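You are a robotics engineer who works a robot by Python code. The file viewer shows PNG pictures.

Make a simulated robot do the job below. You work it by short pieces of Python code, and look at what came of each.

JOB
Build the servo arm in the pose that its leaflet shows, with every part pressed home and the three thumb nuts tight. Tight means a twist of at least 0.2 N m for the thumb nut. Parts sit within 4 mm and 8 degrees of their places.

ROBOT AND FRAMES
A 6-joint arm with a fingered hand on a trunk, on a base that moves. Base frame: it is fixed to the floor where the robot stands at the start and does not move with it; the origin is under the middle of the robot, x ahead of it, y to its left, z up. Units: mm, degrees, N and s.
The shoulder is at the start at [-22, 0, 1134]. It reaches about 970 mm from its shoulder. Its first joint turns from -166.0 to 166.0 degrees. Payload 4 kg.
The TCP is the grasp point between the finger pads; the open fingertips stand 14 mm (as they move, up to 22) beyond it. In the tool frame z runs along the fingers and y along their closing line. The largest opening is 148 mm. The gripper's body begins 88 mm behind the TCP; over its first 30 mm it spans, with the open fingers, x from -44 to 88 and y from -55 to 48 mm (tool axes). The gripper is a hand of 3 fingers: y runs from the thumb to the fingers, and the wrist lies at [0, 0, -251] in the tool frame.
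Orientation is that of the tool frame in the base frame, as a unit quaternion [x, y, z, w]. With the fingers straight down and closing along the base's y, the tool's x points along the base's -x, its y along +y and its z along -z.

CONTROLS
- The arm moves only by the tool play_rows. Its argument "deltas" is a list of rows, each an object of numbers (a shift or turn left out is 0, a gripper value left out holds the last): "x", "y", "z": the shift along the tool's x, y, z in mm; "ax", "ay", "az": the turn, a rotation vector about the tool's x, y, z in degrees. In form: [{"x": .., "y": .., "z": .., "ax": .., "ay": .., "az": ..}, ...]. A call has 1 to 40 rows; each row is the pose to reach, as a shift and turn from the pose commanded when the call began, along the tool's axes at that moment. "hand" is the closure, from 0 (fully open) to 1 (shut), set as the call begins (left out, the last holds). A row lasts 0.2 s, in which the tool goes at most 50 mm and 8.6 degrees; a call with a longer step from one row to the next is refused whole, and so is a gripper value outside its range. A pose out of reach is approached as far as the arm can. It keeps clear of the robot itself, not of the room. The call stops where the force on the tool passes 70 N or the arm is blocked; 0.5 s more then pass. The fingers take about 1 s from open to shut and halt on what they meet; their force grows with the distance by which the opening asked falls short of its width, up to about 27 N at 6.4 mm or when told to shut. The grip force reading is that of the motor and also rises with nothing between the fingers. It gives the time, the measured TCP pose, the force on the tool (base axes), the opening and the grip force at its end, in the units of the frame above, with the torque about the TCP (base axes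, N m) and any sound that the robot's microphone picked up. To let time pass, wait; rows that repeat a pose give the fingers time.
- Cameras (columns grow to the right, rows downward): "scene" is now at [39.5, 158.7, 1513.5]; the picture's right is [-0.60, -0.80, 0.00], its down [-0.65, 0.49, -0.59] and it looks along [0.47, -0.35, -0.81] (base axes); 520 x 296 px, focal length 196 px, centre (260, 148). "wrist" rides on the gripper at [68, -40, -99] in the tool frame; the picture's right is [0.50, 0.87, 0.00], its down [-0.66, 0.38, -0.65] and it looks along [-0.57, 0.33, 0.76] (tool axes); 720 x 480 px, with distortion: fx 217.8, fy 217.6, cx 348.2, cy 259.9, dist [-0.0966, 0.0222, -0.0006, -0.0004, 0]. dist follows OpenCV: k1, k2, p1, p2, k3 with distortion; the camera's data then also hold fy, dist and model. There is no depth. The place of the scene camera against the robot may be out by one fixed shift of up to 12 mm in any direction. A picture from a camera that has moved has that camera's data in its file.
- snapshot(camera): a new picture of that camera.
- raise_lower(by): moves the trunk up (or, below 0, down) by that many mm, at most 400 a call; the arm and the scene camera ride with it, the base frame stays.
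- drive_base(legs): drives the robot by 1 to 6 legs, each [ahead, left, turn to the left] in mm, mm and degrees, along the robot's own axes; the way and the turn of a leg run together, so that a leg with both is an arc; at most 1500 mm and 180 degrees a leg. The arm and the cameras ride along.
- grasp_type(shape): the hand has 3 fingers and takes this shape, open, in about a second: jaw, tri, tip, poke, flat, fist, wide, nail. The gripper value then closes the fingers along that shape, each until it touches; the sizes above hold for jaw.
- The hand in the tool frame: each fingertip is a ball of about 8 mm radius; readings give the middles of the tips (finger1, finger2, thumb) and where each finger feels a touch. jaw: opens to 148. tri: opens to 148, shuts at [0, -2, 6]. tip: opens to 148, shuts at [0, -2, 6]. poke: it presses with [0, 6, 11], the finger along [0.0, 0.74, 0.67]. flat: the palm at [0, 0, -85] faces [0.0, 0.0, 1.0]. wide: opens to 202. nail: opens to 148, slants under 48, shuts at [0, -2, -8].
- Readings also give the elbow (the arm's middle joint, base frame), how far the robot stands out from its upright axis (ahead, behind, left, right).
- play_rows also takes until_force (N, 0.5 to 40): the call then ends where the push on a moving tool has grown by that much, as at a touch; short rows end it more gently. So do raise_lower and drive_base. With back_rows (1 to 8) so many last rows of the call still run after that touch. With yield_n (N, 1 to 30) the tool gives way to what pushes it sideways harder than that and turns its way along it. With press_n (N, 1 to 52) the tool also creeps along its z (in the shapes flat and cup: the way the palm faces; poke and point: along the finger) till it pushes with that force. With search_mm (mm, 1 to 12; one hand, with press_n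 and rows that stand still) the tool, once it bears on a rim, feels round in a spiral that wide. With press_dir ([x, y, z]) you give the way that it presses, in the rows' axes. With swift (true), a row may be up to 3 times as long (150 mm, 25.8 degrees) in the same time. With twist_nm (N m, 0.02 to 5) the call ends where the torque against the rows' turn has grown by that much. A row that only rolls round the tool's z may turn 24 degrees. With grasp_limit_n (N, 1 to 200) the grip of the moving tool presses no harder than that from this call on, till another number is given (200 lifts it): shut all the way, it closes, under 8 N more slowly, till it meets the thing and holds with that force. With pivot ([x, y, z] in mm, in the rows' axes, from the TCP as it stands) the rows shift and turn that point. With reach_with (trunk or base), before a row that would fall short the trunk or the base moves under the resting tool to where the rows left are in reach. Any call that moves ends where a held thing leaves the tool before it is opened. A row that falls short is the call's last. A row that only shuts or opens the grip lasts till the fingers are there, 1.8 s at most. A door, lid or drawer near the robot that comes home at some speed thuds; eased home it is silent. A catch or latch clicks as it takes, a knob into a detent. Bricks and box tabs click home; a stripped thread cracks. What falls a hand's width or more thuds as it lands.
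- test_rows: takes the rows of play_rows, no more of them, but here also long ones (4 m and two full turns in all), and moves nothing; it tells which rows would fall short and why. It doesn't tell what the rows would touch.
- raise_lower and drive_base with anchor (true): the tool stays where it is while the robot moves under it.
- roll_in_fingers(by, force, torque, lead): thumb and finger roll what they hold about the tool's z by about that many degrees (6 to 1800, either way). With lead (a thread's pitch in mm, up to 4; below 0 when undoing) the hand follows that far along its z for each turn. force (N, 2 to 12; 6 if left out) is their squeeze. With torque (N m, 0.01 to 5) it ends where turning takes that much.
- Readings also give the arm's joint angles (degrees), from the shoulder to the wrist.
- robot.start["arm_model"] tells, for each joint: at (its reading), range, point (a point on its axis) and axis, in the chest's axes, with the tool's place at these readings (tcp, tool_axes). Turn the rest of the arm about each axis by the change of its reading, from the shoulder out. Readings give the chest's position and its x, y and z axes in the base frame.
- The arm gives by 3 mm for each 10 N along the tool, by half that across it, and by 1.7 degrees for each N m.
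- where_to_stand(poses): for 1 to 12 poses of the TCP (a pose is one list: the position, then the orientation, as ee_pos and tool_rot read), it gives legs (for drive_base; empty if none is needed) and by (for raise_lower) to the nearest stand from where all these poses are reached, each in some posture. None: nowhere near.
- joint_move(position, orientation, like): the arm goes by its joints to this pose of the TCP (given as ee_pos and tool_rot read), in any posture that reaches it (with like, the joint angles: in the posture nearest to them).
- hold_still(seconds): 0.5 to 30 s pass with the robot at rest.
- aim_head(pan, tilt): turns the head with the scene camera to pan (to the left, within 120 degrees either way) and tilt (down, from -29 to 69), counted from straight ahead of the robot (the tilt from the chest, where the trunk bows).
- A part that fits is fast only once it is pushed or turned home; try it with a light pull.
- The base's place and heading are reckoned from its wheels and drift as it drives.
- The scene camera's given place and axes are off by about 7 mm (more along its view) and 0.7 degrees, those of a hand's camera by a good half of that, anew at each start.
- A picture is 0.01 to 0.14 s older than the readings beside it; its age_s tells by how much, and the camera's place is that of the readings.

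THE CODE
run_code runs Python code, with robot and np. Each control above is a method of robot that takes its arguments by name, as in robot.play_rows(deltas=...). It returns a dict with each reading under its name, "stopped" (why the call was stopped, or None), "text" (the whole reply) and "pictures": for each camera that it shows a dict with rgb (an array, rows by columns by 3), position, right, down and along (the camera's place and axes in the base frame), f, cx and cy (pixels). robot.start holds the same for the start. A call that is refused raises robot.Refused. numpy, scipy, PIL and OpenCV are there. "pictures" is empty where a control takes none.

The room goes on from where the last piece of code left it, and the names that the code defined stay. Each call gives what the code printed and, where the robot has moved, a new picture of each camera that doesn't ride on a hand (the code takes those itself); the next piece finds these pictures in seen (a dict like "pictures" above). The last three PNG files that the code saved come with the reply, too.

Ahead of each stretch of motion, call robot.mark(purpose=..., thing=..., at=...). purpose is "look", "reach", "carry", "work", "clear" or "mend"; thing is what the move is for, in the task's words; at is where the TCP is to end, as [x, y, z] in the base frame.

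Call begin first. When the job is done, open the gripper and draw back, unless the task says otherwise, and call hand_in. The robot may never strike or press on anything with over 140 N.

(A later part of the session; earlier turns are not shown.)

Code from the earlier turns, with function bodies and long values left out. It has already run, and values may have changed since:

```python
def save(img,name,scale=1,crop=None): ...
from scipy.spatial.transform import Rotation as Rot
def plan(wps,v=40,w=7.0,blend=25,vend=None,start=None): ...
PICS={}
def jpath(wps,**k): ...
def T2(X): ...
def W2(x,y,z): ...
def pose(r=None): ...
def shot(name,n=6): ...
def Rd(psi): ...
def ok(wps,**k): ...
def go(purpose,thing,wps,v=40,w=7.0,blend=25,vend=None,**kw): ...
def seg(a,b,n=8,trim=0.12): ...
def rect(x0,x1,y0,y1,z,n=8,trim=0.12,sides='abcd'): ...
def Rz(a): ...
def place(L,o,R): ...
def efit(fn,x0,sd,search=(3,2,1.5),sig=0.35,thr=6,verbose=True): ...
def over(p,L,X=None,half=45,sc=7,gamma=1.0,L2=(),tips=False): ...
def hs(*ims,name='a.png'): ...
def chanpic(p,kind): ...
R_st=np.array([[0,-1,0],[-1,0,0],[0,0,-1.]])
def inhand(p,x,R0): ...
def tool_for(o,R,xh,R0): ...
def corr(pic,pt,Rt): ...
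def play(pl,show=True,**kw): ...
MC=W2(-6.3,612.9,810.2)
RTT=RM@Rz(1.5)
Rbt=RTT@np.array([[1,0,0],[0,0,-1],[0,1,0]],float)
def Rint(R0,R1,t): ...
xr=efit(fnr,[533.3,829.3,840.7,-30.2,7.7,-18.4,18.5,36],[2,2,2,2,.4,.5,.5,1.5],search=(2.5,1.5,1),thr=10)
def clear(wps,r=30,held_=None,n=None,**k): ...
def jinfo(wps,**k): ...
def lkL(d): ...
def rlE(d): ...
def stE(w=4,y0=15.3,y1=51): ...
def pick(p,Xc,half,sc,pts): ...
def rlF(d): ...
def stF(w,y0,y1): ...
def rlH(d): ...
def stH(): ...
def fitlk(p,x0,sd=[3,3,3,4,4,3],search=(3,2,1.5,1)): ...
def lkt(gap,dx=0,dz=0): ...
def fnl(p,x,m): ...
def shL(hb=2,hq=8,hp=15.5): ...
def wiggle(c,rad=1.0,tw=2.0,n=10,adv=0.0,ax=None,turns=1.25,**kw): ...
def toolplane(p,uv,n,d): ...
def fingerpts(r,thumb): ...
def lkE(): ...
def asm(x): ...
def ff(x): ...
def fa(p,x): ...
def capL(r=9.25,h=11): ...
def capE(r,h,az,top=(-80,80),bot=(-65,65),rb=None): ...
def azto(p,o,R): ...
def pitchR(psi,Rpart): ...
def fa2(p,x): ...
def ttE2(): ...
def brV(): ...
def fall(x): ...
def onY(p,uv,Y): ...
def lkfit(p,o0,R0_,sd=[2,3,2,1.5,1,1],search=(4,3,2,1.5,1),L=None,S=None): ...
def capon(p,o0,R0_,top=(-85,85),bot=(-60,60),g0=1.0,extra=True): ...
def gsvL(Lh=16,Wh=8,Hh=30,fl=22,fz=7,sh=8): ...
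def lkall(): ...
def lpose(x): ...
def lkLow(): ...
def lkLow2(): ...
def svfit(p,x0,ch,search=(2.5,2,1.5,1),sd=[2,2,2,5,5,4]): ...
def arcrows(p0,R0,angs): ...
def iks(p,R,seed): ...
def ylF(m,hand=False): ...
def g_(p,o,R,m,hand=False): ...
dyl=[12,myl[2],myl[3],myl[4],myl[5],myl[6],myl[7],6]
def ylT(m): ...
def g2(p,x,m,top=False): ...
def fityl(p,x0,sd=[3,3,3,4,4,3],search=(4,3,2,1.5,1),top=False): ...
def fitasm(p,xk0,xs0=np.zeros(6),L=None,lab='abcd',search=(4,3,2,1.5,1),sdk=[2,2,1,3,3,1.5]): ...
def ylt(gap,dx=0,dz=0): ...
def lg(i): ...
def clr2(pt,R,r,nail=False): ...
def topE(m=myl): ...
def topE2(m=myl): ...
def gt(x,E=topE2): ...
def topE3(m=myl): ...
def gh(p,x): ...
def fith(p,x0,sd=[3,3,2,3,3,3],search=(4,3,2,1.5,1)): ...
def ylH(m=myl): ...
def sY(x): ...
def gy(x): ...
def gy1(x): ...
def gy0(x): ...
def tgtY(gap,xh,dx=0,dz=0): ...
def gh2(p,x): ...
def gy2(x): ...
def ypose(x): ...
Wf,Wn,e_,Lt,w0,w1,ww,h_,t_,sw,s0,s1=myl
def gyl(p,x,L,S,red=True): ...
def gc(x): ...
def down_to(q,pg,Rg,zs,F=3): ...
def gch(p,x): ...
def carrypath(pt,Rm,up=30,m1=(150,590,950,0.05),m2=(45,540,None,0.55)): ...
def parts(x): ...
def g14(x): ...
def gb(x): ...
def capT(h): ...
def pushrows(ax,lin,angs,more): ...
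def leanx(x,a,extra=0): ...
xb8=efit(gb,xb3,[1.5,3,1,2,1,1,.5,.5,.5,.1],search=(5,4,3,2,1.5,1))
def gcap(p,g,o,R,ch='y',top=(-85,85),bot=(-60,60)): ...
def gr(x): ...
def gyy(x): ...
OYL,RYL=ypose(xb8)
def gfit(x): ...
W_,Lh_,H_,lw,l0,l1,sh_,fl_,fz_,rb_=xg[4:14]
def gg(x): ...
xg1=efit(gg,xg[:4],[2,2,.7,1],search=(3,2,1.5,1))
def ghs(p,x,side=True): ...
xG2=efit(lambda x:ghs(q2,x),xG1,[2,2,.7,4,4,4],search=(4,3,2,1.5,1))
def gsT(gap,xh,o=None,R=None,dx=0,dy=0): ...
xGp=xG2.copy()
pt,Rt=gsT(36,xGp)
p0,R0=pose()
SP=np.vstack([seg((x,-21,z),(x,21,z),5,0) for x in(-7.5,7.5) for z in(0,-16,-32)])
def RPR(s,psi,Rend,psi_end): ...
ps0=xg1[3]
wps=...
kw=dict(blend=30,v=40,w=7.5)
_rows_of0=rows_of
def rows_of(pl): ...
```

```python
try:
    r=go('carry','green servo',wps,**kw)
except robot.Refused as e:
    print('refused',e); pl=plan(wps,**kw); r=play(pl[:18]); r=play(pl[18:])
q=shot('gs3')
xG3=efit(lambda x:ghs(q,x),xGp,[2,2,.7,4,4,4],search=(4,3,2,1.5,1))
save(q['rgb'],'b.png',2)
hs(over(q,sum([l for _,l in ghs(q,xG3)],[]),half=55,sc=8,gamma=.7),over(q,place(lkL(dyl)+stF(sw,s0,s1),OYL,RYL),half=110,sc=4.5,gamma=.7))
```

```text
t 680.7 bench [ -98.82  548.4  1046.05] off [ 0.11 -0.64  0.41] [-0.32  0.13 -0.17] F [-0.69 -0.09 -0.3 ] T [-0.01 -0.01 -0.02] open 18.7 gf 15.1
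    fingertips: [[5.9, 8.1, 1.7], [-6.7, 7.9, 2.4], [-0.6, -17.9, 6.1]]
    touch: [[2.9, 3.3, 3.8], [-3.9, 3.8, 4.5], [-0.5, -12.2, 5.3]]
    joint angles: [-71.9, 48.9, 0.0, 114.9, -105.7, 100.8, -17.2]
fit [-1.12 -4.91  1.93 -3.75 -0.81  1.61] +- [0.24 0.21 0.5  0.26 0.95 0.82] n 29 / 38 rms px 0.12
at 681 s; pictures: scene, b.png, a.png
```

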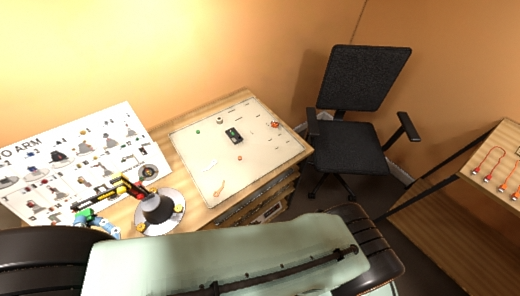

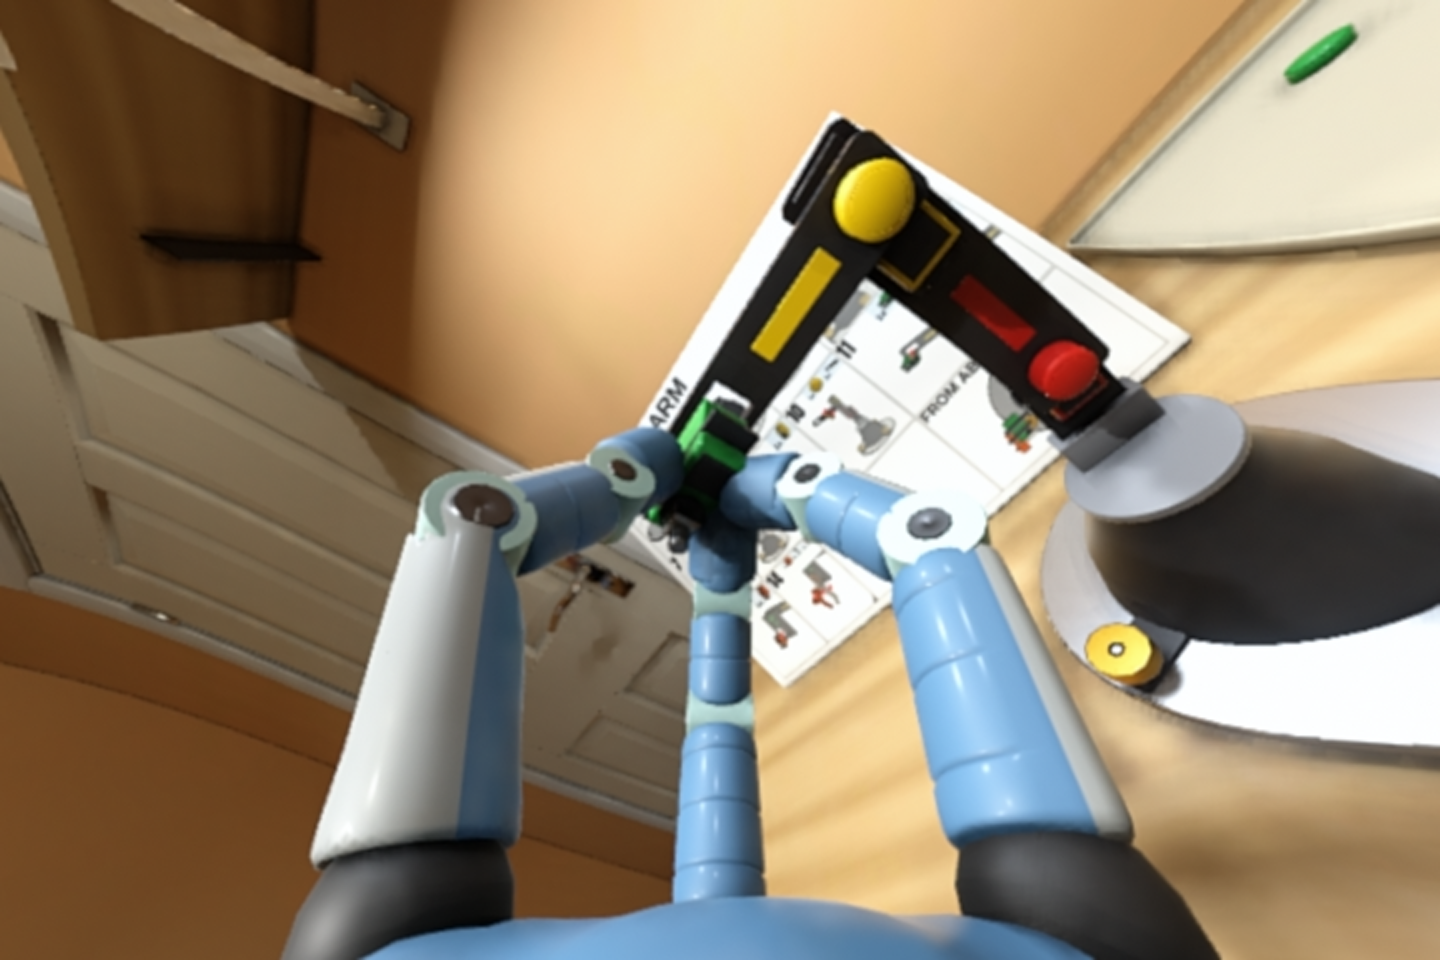

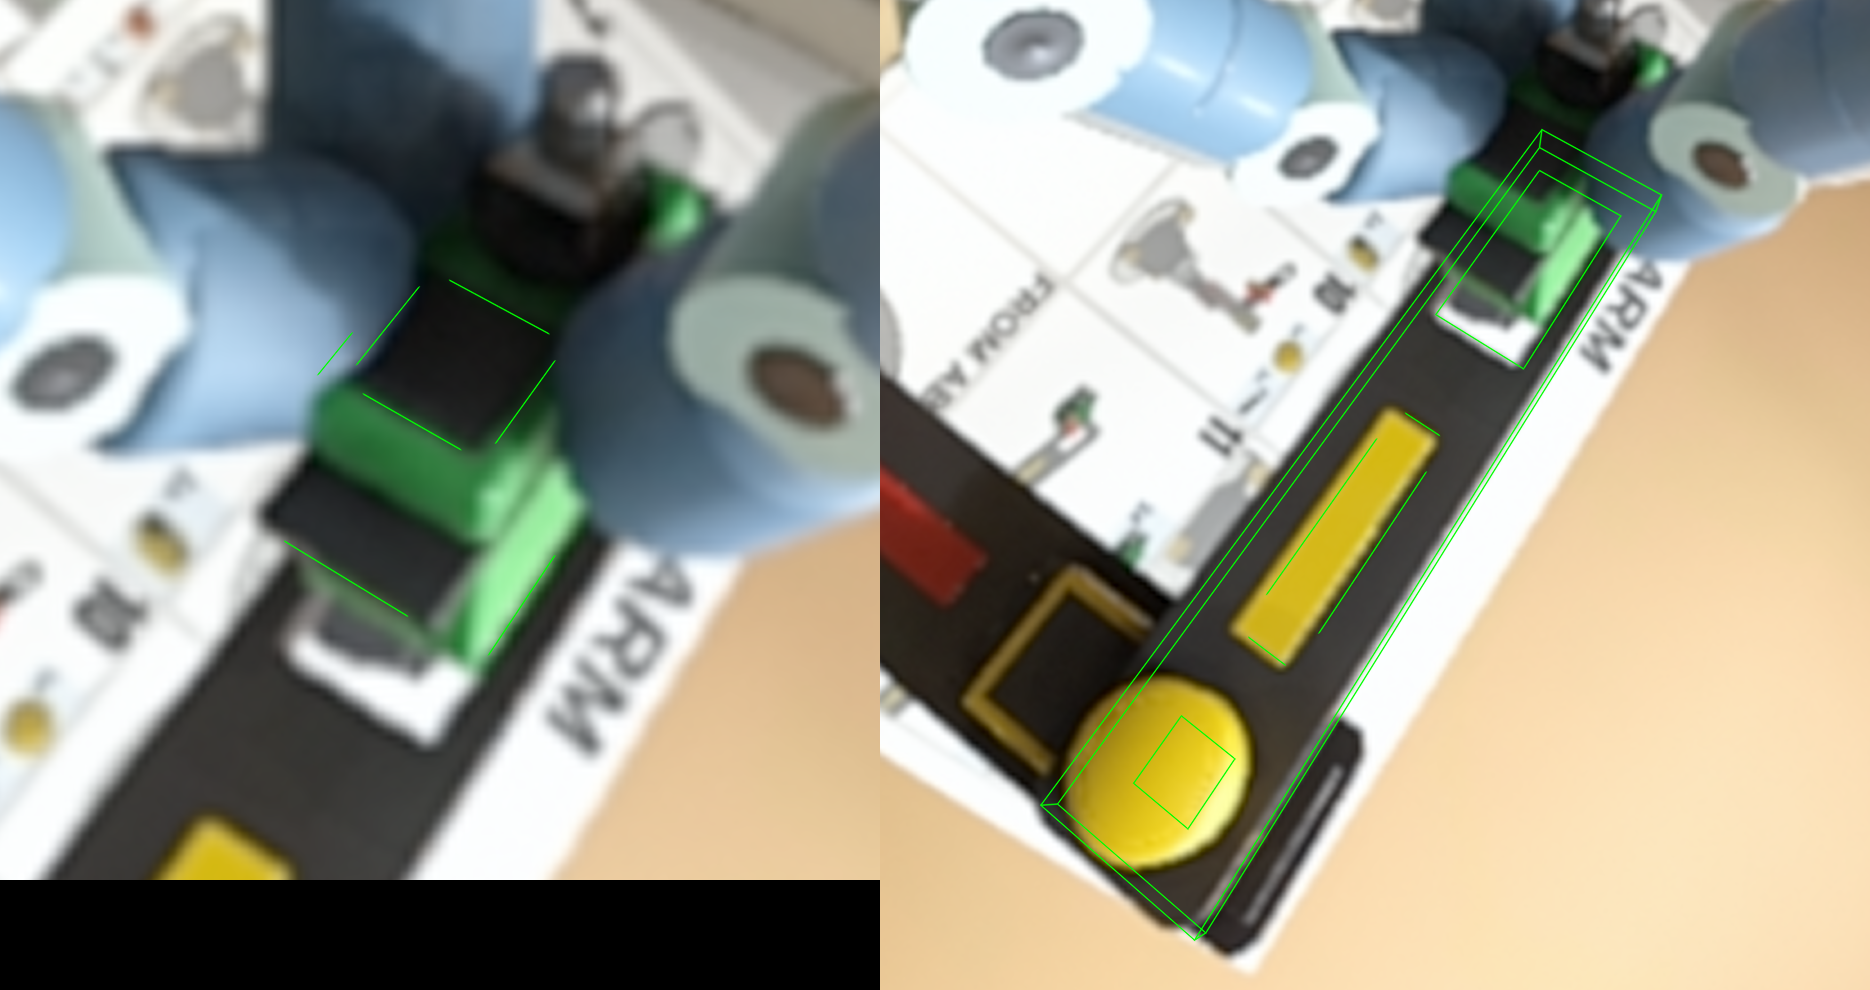

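```python
Lc=[seg((-12.6,24,-.4),(-12.6,72,-.4),12,0),seg((12.5,22,-t_),(12.5,86,-t_),14,0),seg((-5,w0,0),(6,w0,0),6,0),seg((ww,w0+1.5,0),(ww,w0+7,0),4,0),seg((-ww,w0+4,-t_),(-ww,w0+9,-t_),3,0)]
Sc=stF(sw,s0,s1)
def gcf(x,p=None,Lc_=None):
    p=q if p is None else p
    o,R,os_,Rr,ol=parts(x); return [(p,place(Lc if Lc_ is None else Lc_,o,R)),(chanpic(p,'y'),place(Sc,o,R)+place([seg((-6,xr[5],.3),(6,xr[5],.3),6,0),seg((xr[4],-17,.3),(xr[4],-7,.3),6,0),seg((-xr[4],-17,.3),(-xr[4],-7,.3),6,0)],os_,Rr)),(chanpic(p,'r'),place(lkE()[1],ol,Rr))]
x0=np.r_[0,0,-1,0,0,0,xb8[6:]]
xc3=efit(gcf,x0,[1.5,1,1.5,1.,1.5,1.5,1,1,1.5,.3],search=(4,3,2,1.5,1))
oW,RW=ypose(xc3); print(RTT.T@(oW-MC), RTT.T@(oW+RW@[0,81.45,0]-MC),Rot.from_matrix(RTT.T@RW@Rz(-90)@Rbt.T@RTT).as_rotvec(degrees=True))
def ghs(p,x,near=True):
    o,R=inhand(p,x,R_st); L=[seg((-4,l0,.3),(4,l0,.3),6,0),seg((lw,l0+1,.3),(lw,l0+6,.3),4,0),seg((-4,l1,.3),(4,l1,.3),5,0),seg((-6,-Lh_,-fz_),(6,-Lh_,-fz_),6,0),seg((-W_,-Lh_,-2),(-W_,-Lh_,-6),3,0)]
    if near: L+=[seg((W_,-13,-H_),(W_,-3,-H_),6,0),seg((-4,-Lh_,-H_),(6,-Lh_,-H_),6,0)]
    return [(chanpic(p,'g'),place(L,o,R)),(p,place([seg((-W_+.4,-fl_+1,-fz_),(-W_+.4,-Lh_-2,-fz_),3,0)],o,R))]
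for n_ in ('gs1','gs2','gs3'):
    x=efit(lambda x:ghs(PICS[n_],x),xG3*[1,1,1,n_!='gs1',1,1],[2,2,.5,4,4,4],search=(3,2,1.5,1))
xG3=x
o,R=inhand(q,xG3,R_st); print('top',RW.T@(o-oW)-[0,81.45,0],'bottom',RW.T@(o+R@[0,0,-30]-oW)-[0,81.45,0],Rot.from_matrix(RW.T@R).as_rotvec(degrees=True))
hs(over(q,sum([l for _,l in ghs(q,xG3)],[]),half=55,sc=8,gamma=.7),over(q,sum([l for _,l in gcf(xc3)],[]),half=125,sc=4,gamma=.7))
```

```text
fit [ 0.48  0.74 -1.01 -0.94 -0.62 -0.39  0.07 -0.74  0.55  0.07] +- [0.06 0.47 0.13 0.63 0.16 0.53 0.64 0.77 0.26 0.27] n 110 / 117 rms px 0.21
[ -5.66 -24.75 242.06] [-87.04 -22.96 239.26] [ 0.94 -1.98 -1.24]
fit [ 0.32 -4.72  1.97  0.09  0.9   0.42] +- [0.23 0.18 0.43 0.28 0.31 0.63] n 28 / 39 rms px 0.1
fit [-1.07 -4.55  1.45 -5.21  1.2   2.11] +- [0.24 0.19 0.44 0.29 0.32 0.65] n 30 / 39 rms px 0.2
fit [-1.41 -4.99  1.96 -3.82 -2.85  2.63] +- [0.23 0.19 0.45 0.28 0.32 0.7 ] n 32 / 39 rms px 0.18
top [ 2.6  -0.37 47.65] bottom [ 4.1   1.2  17.73] [ 3.06 -2.79 -2.54]
at 681 s; pictures: a.png
```

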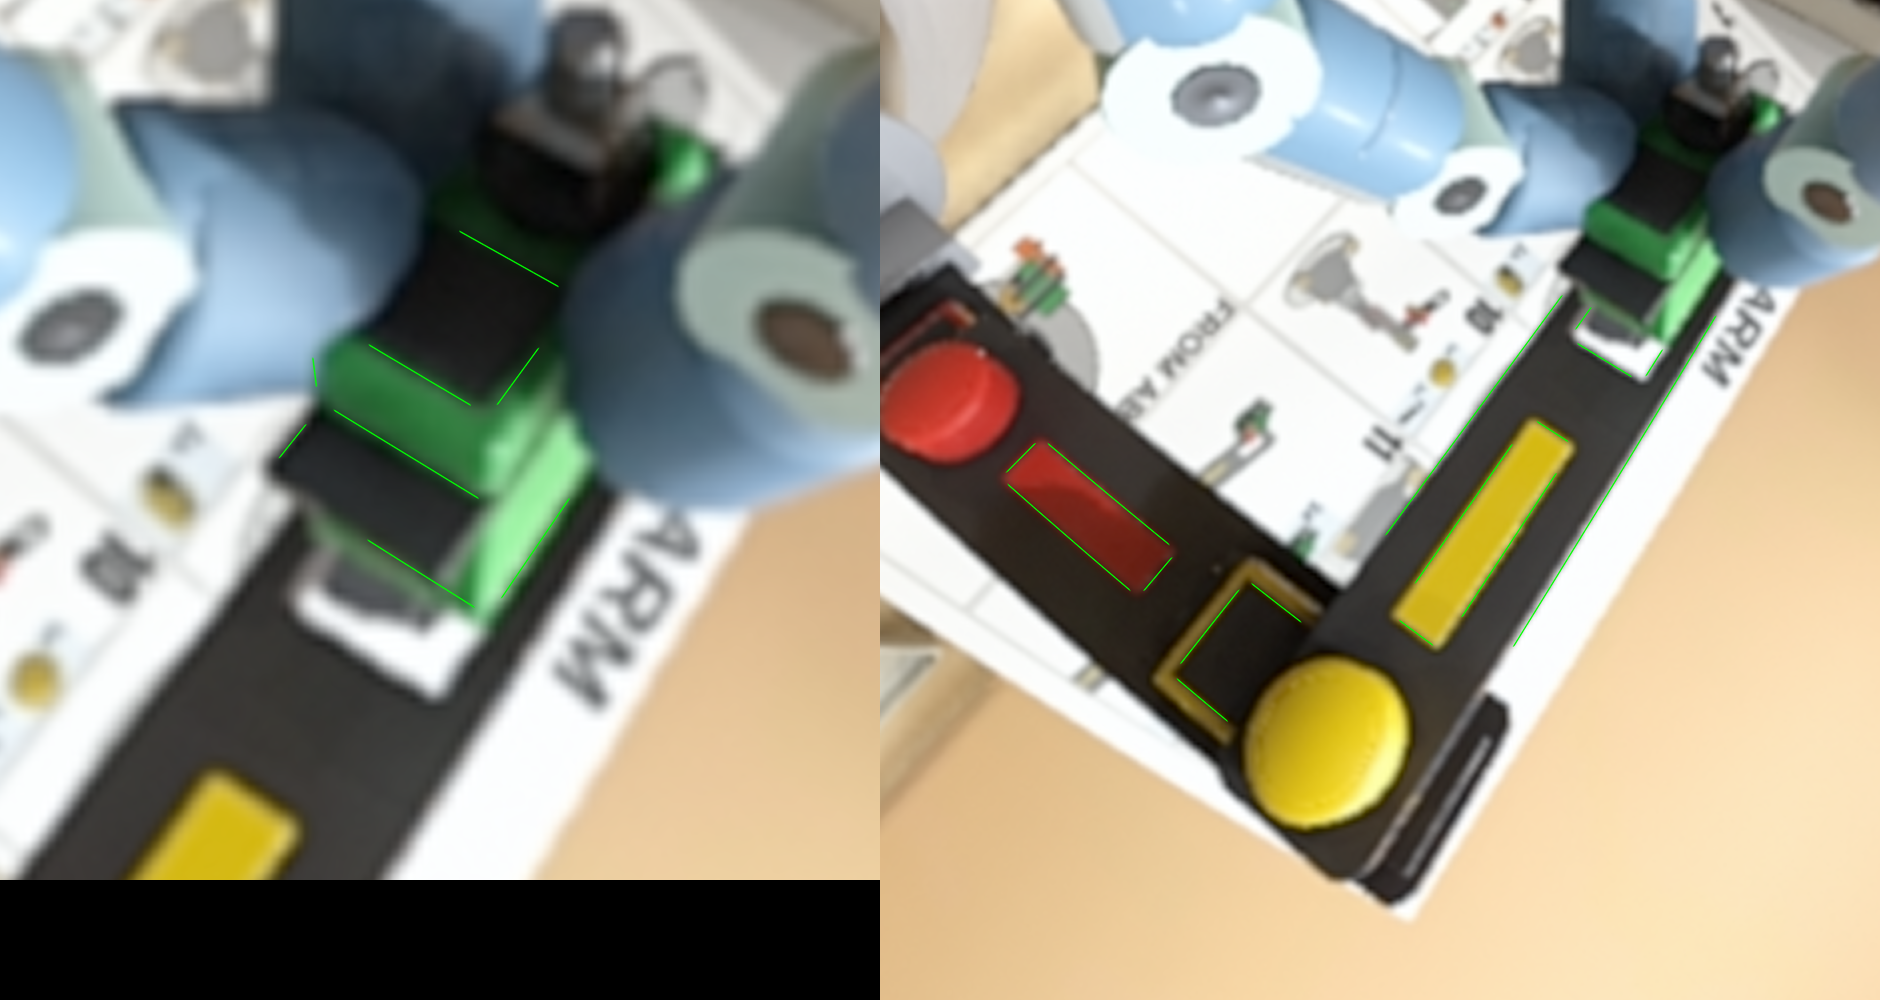

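```python
def ghs(p,x,near=True):
    o,R=inhand(p,x,R_st); L=[seg((-4,l0,.3),(4,l0,.3),6,0),seg((lw,l0+1,.3),(lw,l0+6,.3),4,0),seg((-4,l1,.3),(4,l1,.3),5,0),seg((-6,-Lh_,-fz_+.5),(6,-Lh_,-fz_+.5),6,0),seg((-W_,-Lh_,-2),(-W_,-Lh_,-6),3,0)]
    if near: L+=[seg((W_,-13,-H_),(W_,-3,-H_),6,0),seg((4.8,-Lh_,-H_),(6.6,-Lh_,-H_),4,0)]
    return [(chanpic(p,'g'),place(L,o,R)),(p,place([seg((-W_+.4,-fl_+1,-fz_),(-W_+.4,-Lh_-2,-fz_),3,0)],o,R))]
xs_=[]
for n_ in ('gs1','gs2','gs3'):
    xs_.append(efit(lambda x:ghs(PICS[n_],x),[-1,-4.7,2,-4*(n_!='gs1'),1,1.5],[2,2,.3,4,2,3],search=(3,2,1.5,1)))
xG3=xs_[2].copy()
o,R=inhand(q,xG3,R_st); print('top',RW.T@(o-oW)-[0,81.45,0],'bottom',RW.T@(o+R@[0,0,-30]-oW)-[0,81.45,0],Rot.from_matrix(RW.T@R).as_rotvec(degrees=True))
hs(over(PICS['gs1'],sum([l for _,l in ghs(PICS['gs1'],xs_[0])],[]),half=45,sc=10,gamma=.7),over(q,sum([l for _,l in ghs(q,xG3)],[]),half=45,sc=10,gamma=.7))
```

```text
fit [-0.03 -4.8   2.16  0.09 -0.64  1.59] +- [0.15 0.16 0.28 0.27 0.32 0.64] n 34 / 37 rms px 0.18
fit [-1.56 -4.46  1.94 -5.11 -0.27  2.99] +- [0.16 0.17 0.28 0.28 0.32 0.63] n 34 / 37 rms px 0.19
fit [-1.22 -5.15  1.97 -3.92 -0.89  3.04] +- [0.16 0.16 0.29 0.28 0.31 0.65] n 31 / 37 rms px 0.16
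top [ 2.76 -0.55 47.65] bottom [ 4.18  0.   17.69] [ 1.13 -2.69 -3.07]
at 681 s; pictures: a.png
```

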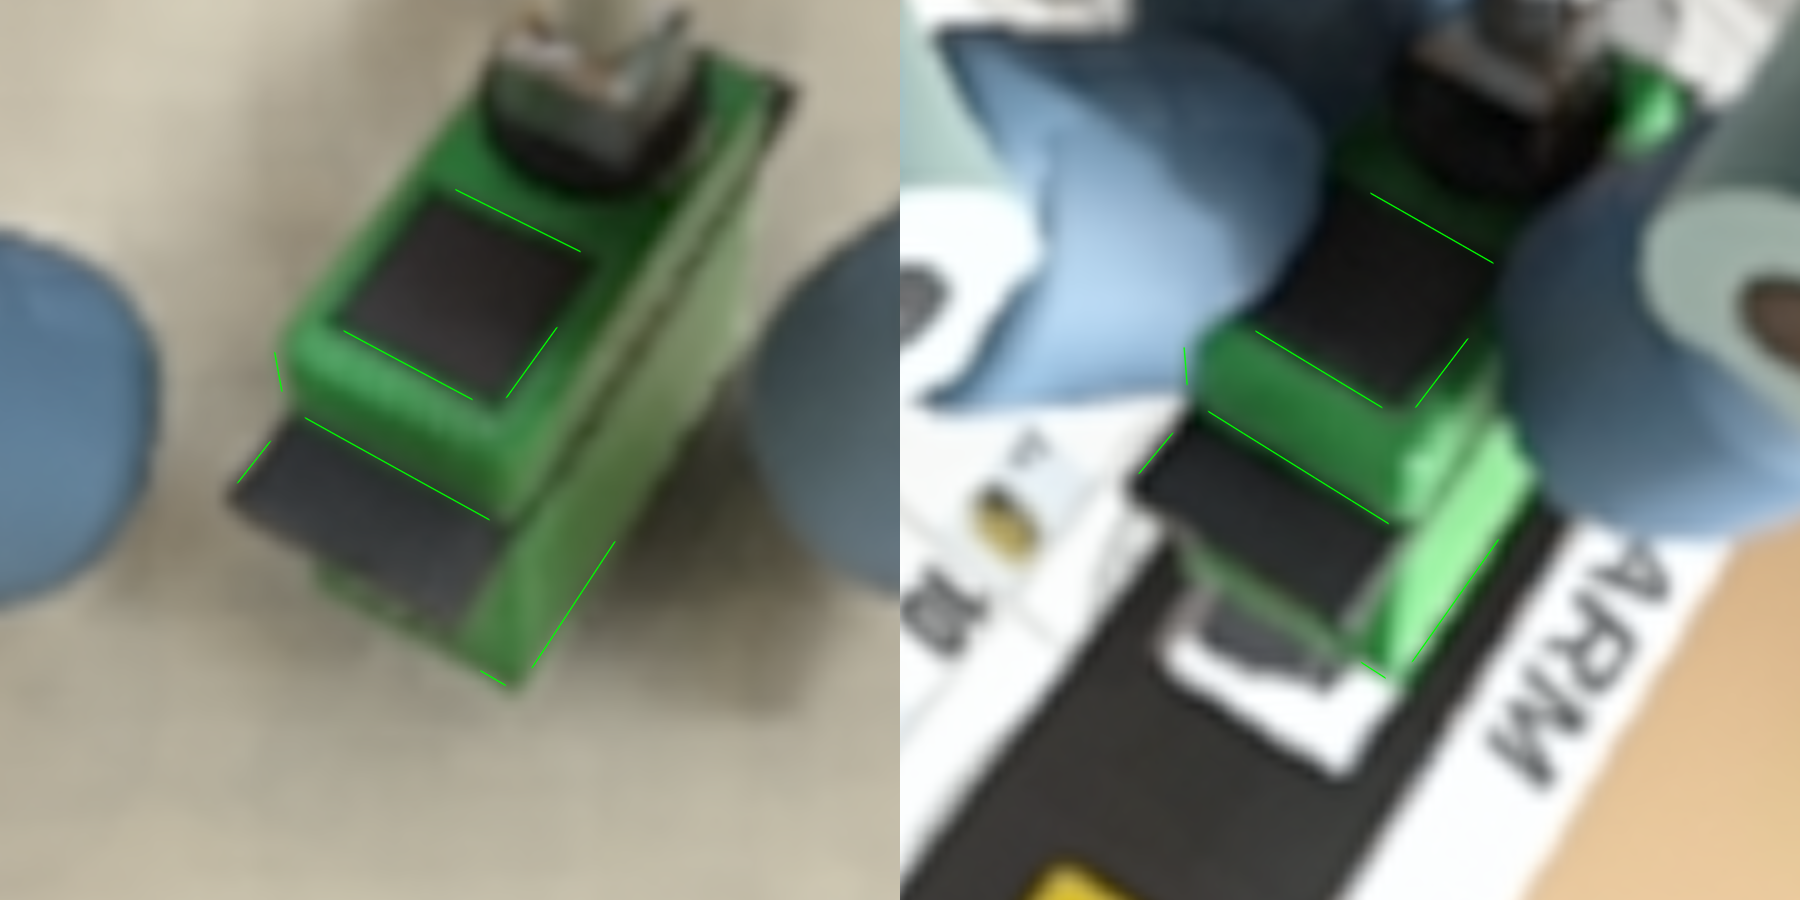

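```python
xG3=np.array([-1.2,-5.0,2.0,-4.0,-0.3,1.4])
pt,Rt=corr(q,*gsT(22.5,xG3,oW,RW))
p0,R0=pose()
pm=pt-Rt[:,2]*7
r=play([((p0+pm)/2,Rint(R0,Rt,.5)),(pm,Rt),((pm+pt)/2-Rt[:,2]*-0.8,Rt),(pt,Rt)])
q=shot('gs4')
xG4=efit(lambda x:ghs(q,x),xs_[2],[2,2,.3,4,2,3],search=(3,2,1.5,1))
Lc4=Lc[:2]+[seg((-5,w0,0),(6,w0,0),6,0)]
xc4=efit(lambda x:gcf(x,q,Lc4),xc3,[1.5,.7,1.5,1.,1.5,1.5,1,1,1.5,.3],search=(4,3,2,1.5,1))
oW,RW=ypose(xc4); print(RTT.T@(oW-MC), RTT.T@(oW+RW@[0,81.45,0]-MC))
xG4c=xG4-xs_[2]+xG3
o,R=inhand(q,xG4c,R_st); print('top',RW.T@(o-oW)-[0,81.45,0],'bottom',RW.T@(o+R@[0,0,-30]-oW)-[0,81.45,0],Rot.from_matrix(RW.T@R).as_rotvec(degrees=True))
hs(over(q,sum([l for _,l in ghs(q,xG4)],[]),half=50,sc=9,gamma=.7,L2=place(rect(-ww,ww,w0,w1,0,2,0),oW,RW)),over(q,sum([l for _,l in gcf(xc4,q,Lc4)],[]),half=125,sc=4,gamma=.7))
```

```text
t 681.8 bench [ -97.75  563.08 1042.26] off [-0.1  -0.82 -1.1 ] [-0.01  0.21 -0.08] F [-0.21  0.07 -0.9 ] T [ 0.    0.04 -0.01] open 18.7 gf 15.2
    fingertips: [[5.9, 8.1, 1.7], [-6.7, 7.9, 2.4], [-0.6, -17.9, 6.1]]
    touch: [[4.3, 4.5, 3.5], [-3.9, 4.2, 3.3], [-0.5, -11.7, 4.4]]
    joint angles: [-70.3, 48.0, 0.0, 114.4, -106.5, 97.8, -19.8]
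fit [-1.2  -4.96  1.91 -4.49 -0.81  2.34] +- [0.16 0.16 0.29 0.29 0.32 0.64] n 31 / 37 rms px 0.17
fit [ 0.67  0.73 -2.17 -1.09 -0.92 -0.1   0.19 -0.81  0.35 -0.08] +- [0.05 0.39 0.12 0.62 0.15 0.49 0.63 0.74 0.24 0.26] n 101 / 110 rms px 0.22
[ -5.47 -24.76 240.9 ] [-86.84 -23.39 237.68]
top [-0.19  0.64 31.96] bottom [-0.27  0.45  1.96] [-0.35  0.16  0.29]
at 682 s; pictures: scene, a.png
```

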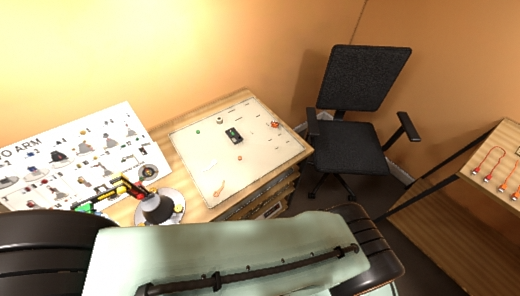

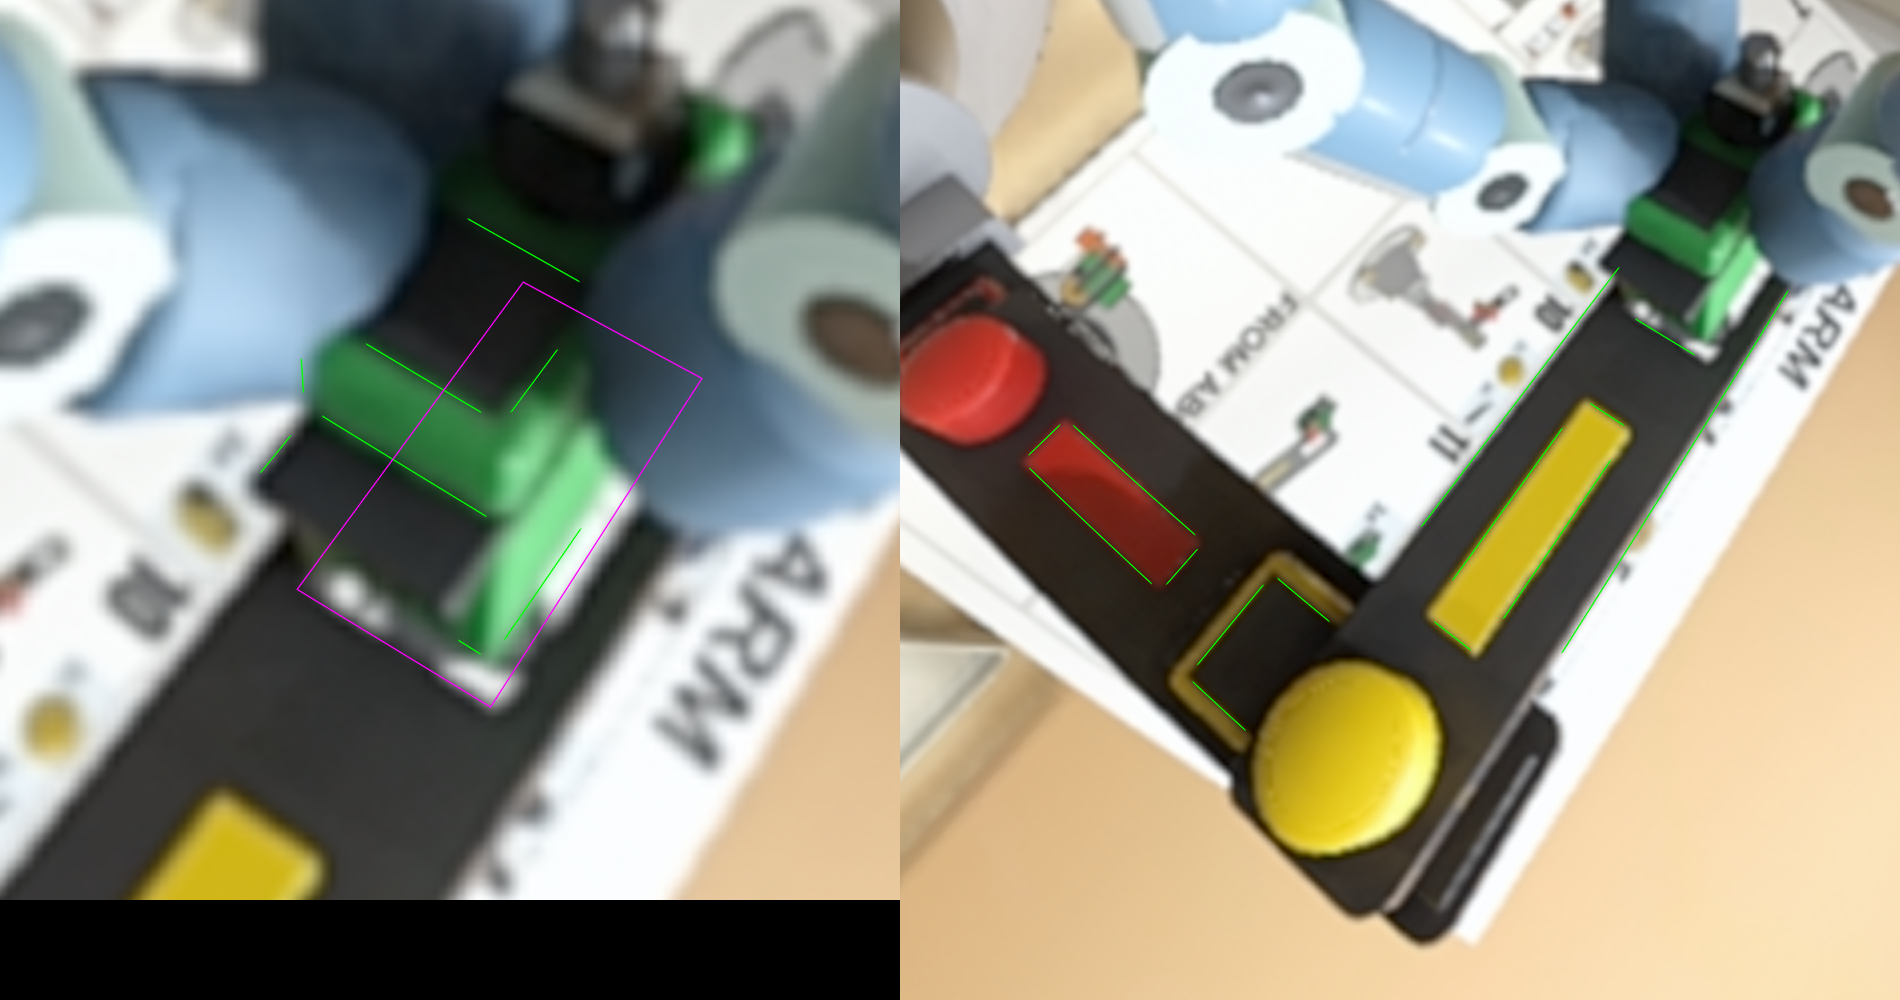

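```python
p0,R0=pose(); ax=-RW[:,2]; lat=RW@[0.2,-0.45,0]
r=play([(p0+lat+ax*s,R0) for s in (1.5,3.5,6,9,12.5,16,19.5)],until_force=2.5)
q=shot('gs5')
xG5=efit(lambda x:ghs(q,x,False),xG4,[2,2,.3,2,1,2],search=(3,2,1.5,1))
Lc5=Lc[:2]
xc5=efit(lambda x:gcf(x,q,Lc5),xc4,[1.5,3,1.5,2.,1.5,1.5,1,1,1.5,.3],search=(5,4,3,2,1.5,1))
o5,R5=ypose(xc5); print(RTT.T@(o5-MC), RTT.T@(o5+R5@[0,81.45,0]-MC))
o,R=inhand(q,xG5-xs_[2]+xG3,R_st); print('top',R5.T@(o-o5)-[0,81.45,0],Rot.from_matrix(R5.T@R).as_rotvec(degrees=True))
hs(over(q,sum([l for _,l in ghs(q,xG5,False)],[]),half=50,sc=9,gamma=.7,L2=place(rect(-ww,ww,w0,w1,0,2,0),o5,R5)),over(q,sum([l for _,l in gcf(xc5,q,Lc5)],[]),half=125,sc=4,gamma=.7))
```

```text
t 683.8 bench [ -96.98  577.13 1044.16] off [-1.58 -0.95  0.43] [ 0.13  0.21 -0.01] F [-1.42 -1.5   0.8 ] T [ 0.01 -0.01  0.01] open 18.6 gf 14.5
    fingertips: [[5.9, 8.1, 1.7], [-6.3, 8.3, 1.6], [-0.6, -17.9, 6.1]]
    touch: [[3.7, 4.1, 4.1], [-3.9, 4.1, 3.6], [-0.7, -12.8, 4.9]]
    joint angles: [-68.6, 47.8, 0.0, 113.8, -108.3, 97.1, -20.4]
    stopped in row 7: the force on the tool changed by as much as was asked; the commanded pose now lies on the row's line, as far along as the tool got
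fit [-1.39 -4.71  1.89 -4.84 -1.72  1.17] +- [0.16 0.23 0.29 1.06 0.67 1.05] n 22 / 27 rms px 0.14
fit [ 0.99  6.24 -4.03 -2.98  0.23  1.99 -0.19  0.23  0.85 -0.03] +- [0.13 0.49 0.46 1.   0.35 0.86 0.89 0.92 0.46 0.3 ] n 33 / 104 rms px 0.22
[ -5.14 -19.25 239.04] [-86.56 -20.9  237.49]
top [ 0.74  1.86 20.98] [-1.55 -1.43  2.68]
at 684 s; pictures: scene, a.png
```

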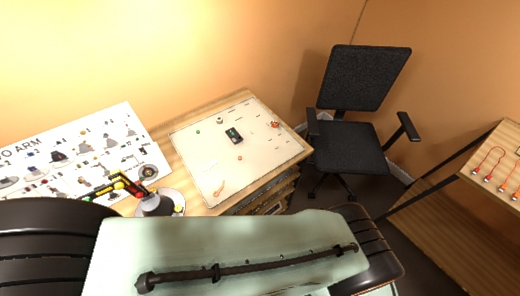

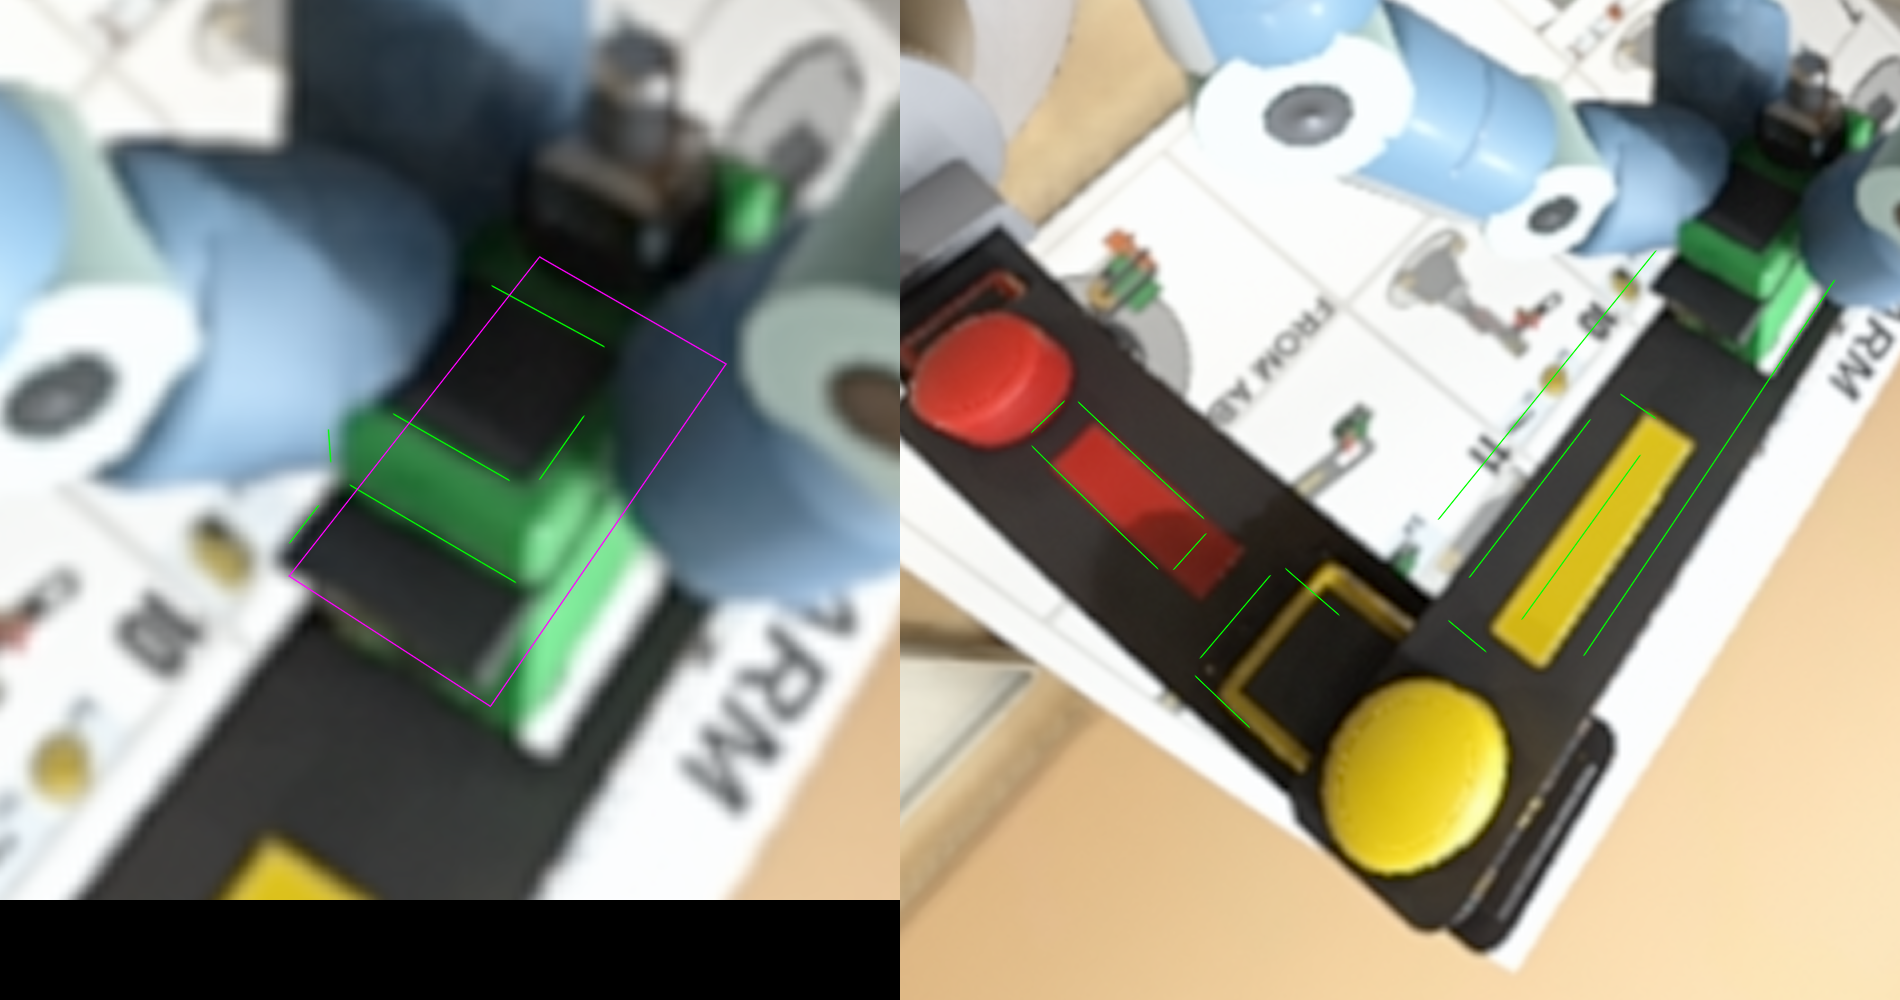

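```python
xc5=efit(lambda x:gcf(x,q,Lc5),leanx(xc4,4.3),[1.5,3,1.5,2.,1.5,1.5,1,1,1.5,.3],search=(6,5,4,3,2,1.5,1))
o5,R5=ypose(xc5); print(RTT.T@(o5-MC), RTT.T@(o5+R5@[0,81.45,0]-MC))
xG5=efit(lambda x:ghs(q,x,True),xG4,[2,2,.3,3,1,2],search=(3,2,1.5,1))
o,R=inhand(q,xG5-xs_[2]+xG3,R_st); print('top',R5.T@(o-o5)-[0,81.45,0],'bottom',R5.T@(o+R@[0,0,-28]-o5)-[0,81.45,0],Rot.from_matrix(R5.T@R).as_rotvec(degrees=True))
hs(over(q,sum([l for _,l in ghs(q,xG5,True)],[]),half=50,sc=9,gamma=.7,L2=place(rect(-ww,ww,w0,w1,0,2,0),o5,R5)),over(q,sum([l for _,l in gcf(xc5,q,Lc5)],[]),half=125,sc=4,gamma=.7))
```

```text
fit [-1.15 13.6   0.58 -6.74 -0.77 -0.76  1.28 -1.    1.07 -0.04] +- [0.06 0.52 0.14 0.68 0.15 0.63 0.69 0.8  0.25 0.28] n 101 / 104 rms px 0.19
[ -7.29 -11.89 243.65] [-88.65  -9.84 240.47]
fit [-1.28 -4.94  1.82 -3.6  -0.76  2.02] +- [0.16 0.16 0.28 0.29 0.32 0.61] n 32 / 37 rms px 0.18
top [-4.4  -1.47 31.86] bottom [-1.21 -1.38  4.04] [ 0.14 -6.55  0.64]
at 684 s; pictures: a.png
```

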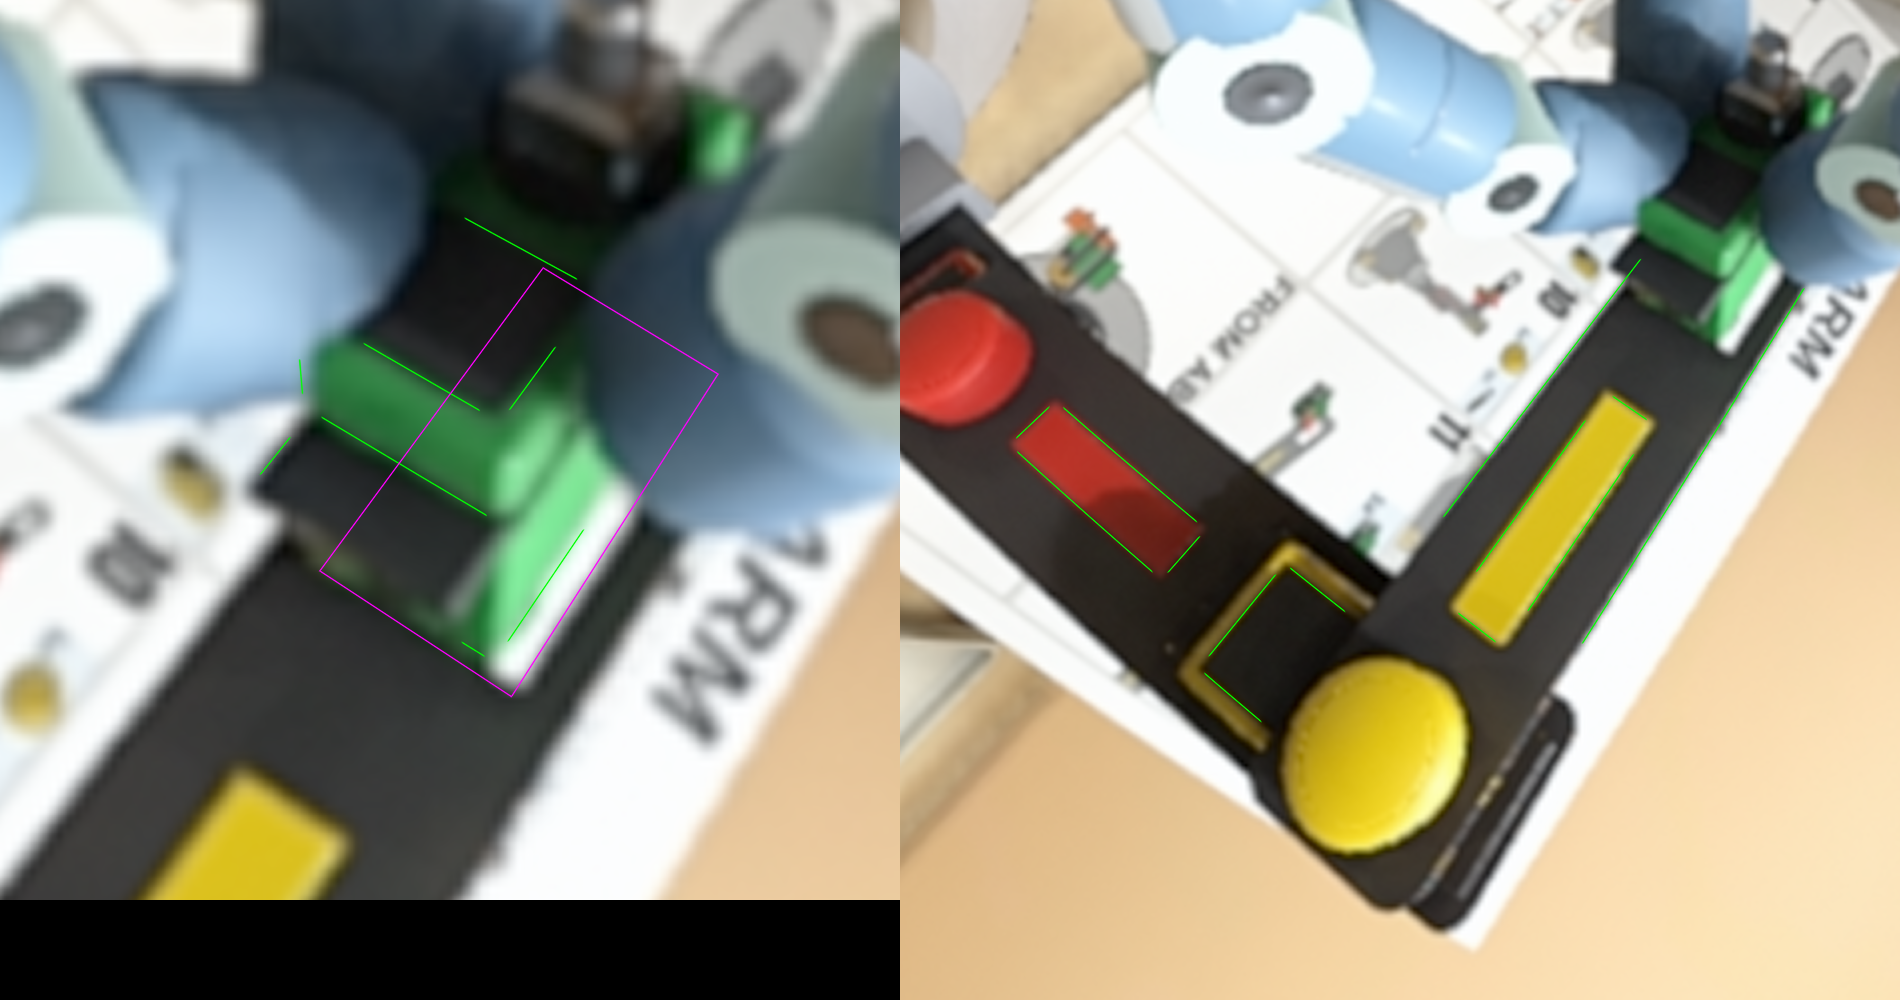

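```python
xG5c=xG5-xs_[2]+xG3
pt,Rt=corr(q,*gsT(21.4,xG5c,o5,R5)); p0,R0=pose()
# the commanded pose carries the present sideways spring load: take it out
pt=pt+R5@np.array([0.3,0.6,0])*0
print(T2(pt-p0))
r=play([(p0+(pt-p0)*t,Rint(R0,Rt,t)) for t in (0.25,0.5,0.75,1.0)])
q=shot('gs6')
def relG(xc0,xg0,near=True):
    xc=efit(lambda x:gcf(x,q,Lc5),xc0,[1.5,3,1.5,2.,1.5,1.5,1,1,1.5,.3],search=(7,6,5,4,3,2,1.5,1))
    o5,R5=ypose(xc); print(RTT.T@(o5-MC), RTT.T@(o5+R5@[0,81.45,0]-MC))
    xg=efit(lambda x:ghs(q,x,near),xg0,[2,2,.3,3,1,2],search=(3,2,1.5,1))
    o,R=inhand(q,xg-xs_[2]+xG3,R_st); print('top',R5.T@(o-o5)-[0,81.45,0],'bottom',R5.T@(o+R@[0,0,-31]-o5)-[0,81.45,0],Rot.from_matrix(R5.T@R).as_rotvec(degrees=True))
    hs(over(q,sum([l for _,l in ghs(q,xg,near)],[]),half=50,sc=9,gamma=.7,L2=place(rect(-ww,ww,w0,w1,0,2,0),o5,R5)),over(q,sum([l for _,l in gcf(xc,q,Lc5)],[]),half=125,sc=4,gamma=.7))
    return xc,xg
xc6,xG6=relG(xc5,xG5)
```

```text
[-1.67  0.46  4.46]
t 684.8 bench [ -97.92  577.4  1048.8 ] off [-0.85 -1.15  0.6 ] [ 0.26  0.02 -0.04] F [-0.75 -0.4   0.6 ] T [ 0.02  0.   -0.01] open 18.6 gf 15.5
    fingertips: [[5.9, 8.1, 1.7], [-6.3, 8.3, 1.6], [-0.6, -17.9, 6.1]]
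    touch: [[3.5, 3.8, 4.1], [-4.1, 4.2, 3.9], [-0.2, -12.7, 5.5]]
    joint angles: [-69.3, 43.4, 0.0, 114.7, -105.3, 90.4, -23.2]
fit [-1.58 12.38  1.94 -6.13 -1.07 -1.16  0.65 -0.7   0.7   0.03] +- [0.06 0.48 0.18 0.72 0.21 0.6  0.71 0.8  0.3  0.27] n 95 / 104 rms px 0.2
[ -7.72 -13.12 245.01] [-89.05 -10.49 241.39]
fit [-1.31 -4.99  1.73 -3.51 -0.4   2.39] +- [0.16 0.16 0.29 0.28 0.3  0.63] n 30 / 37 rms px 0.16
top [ 0.15 -0.93 31.15] bottom [-0.08 -0.91  0.15] [ 0.05  0.42 -0.47]
at 685 s; pictures: scene, a.png
```

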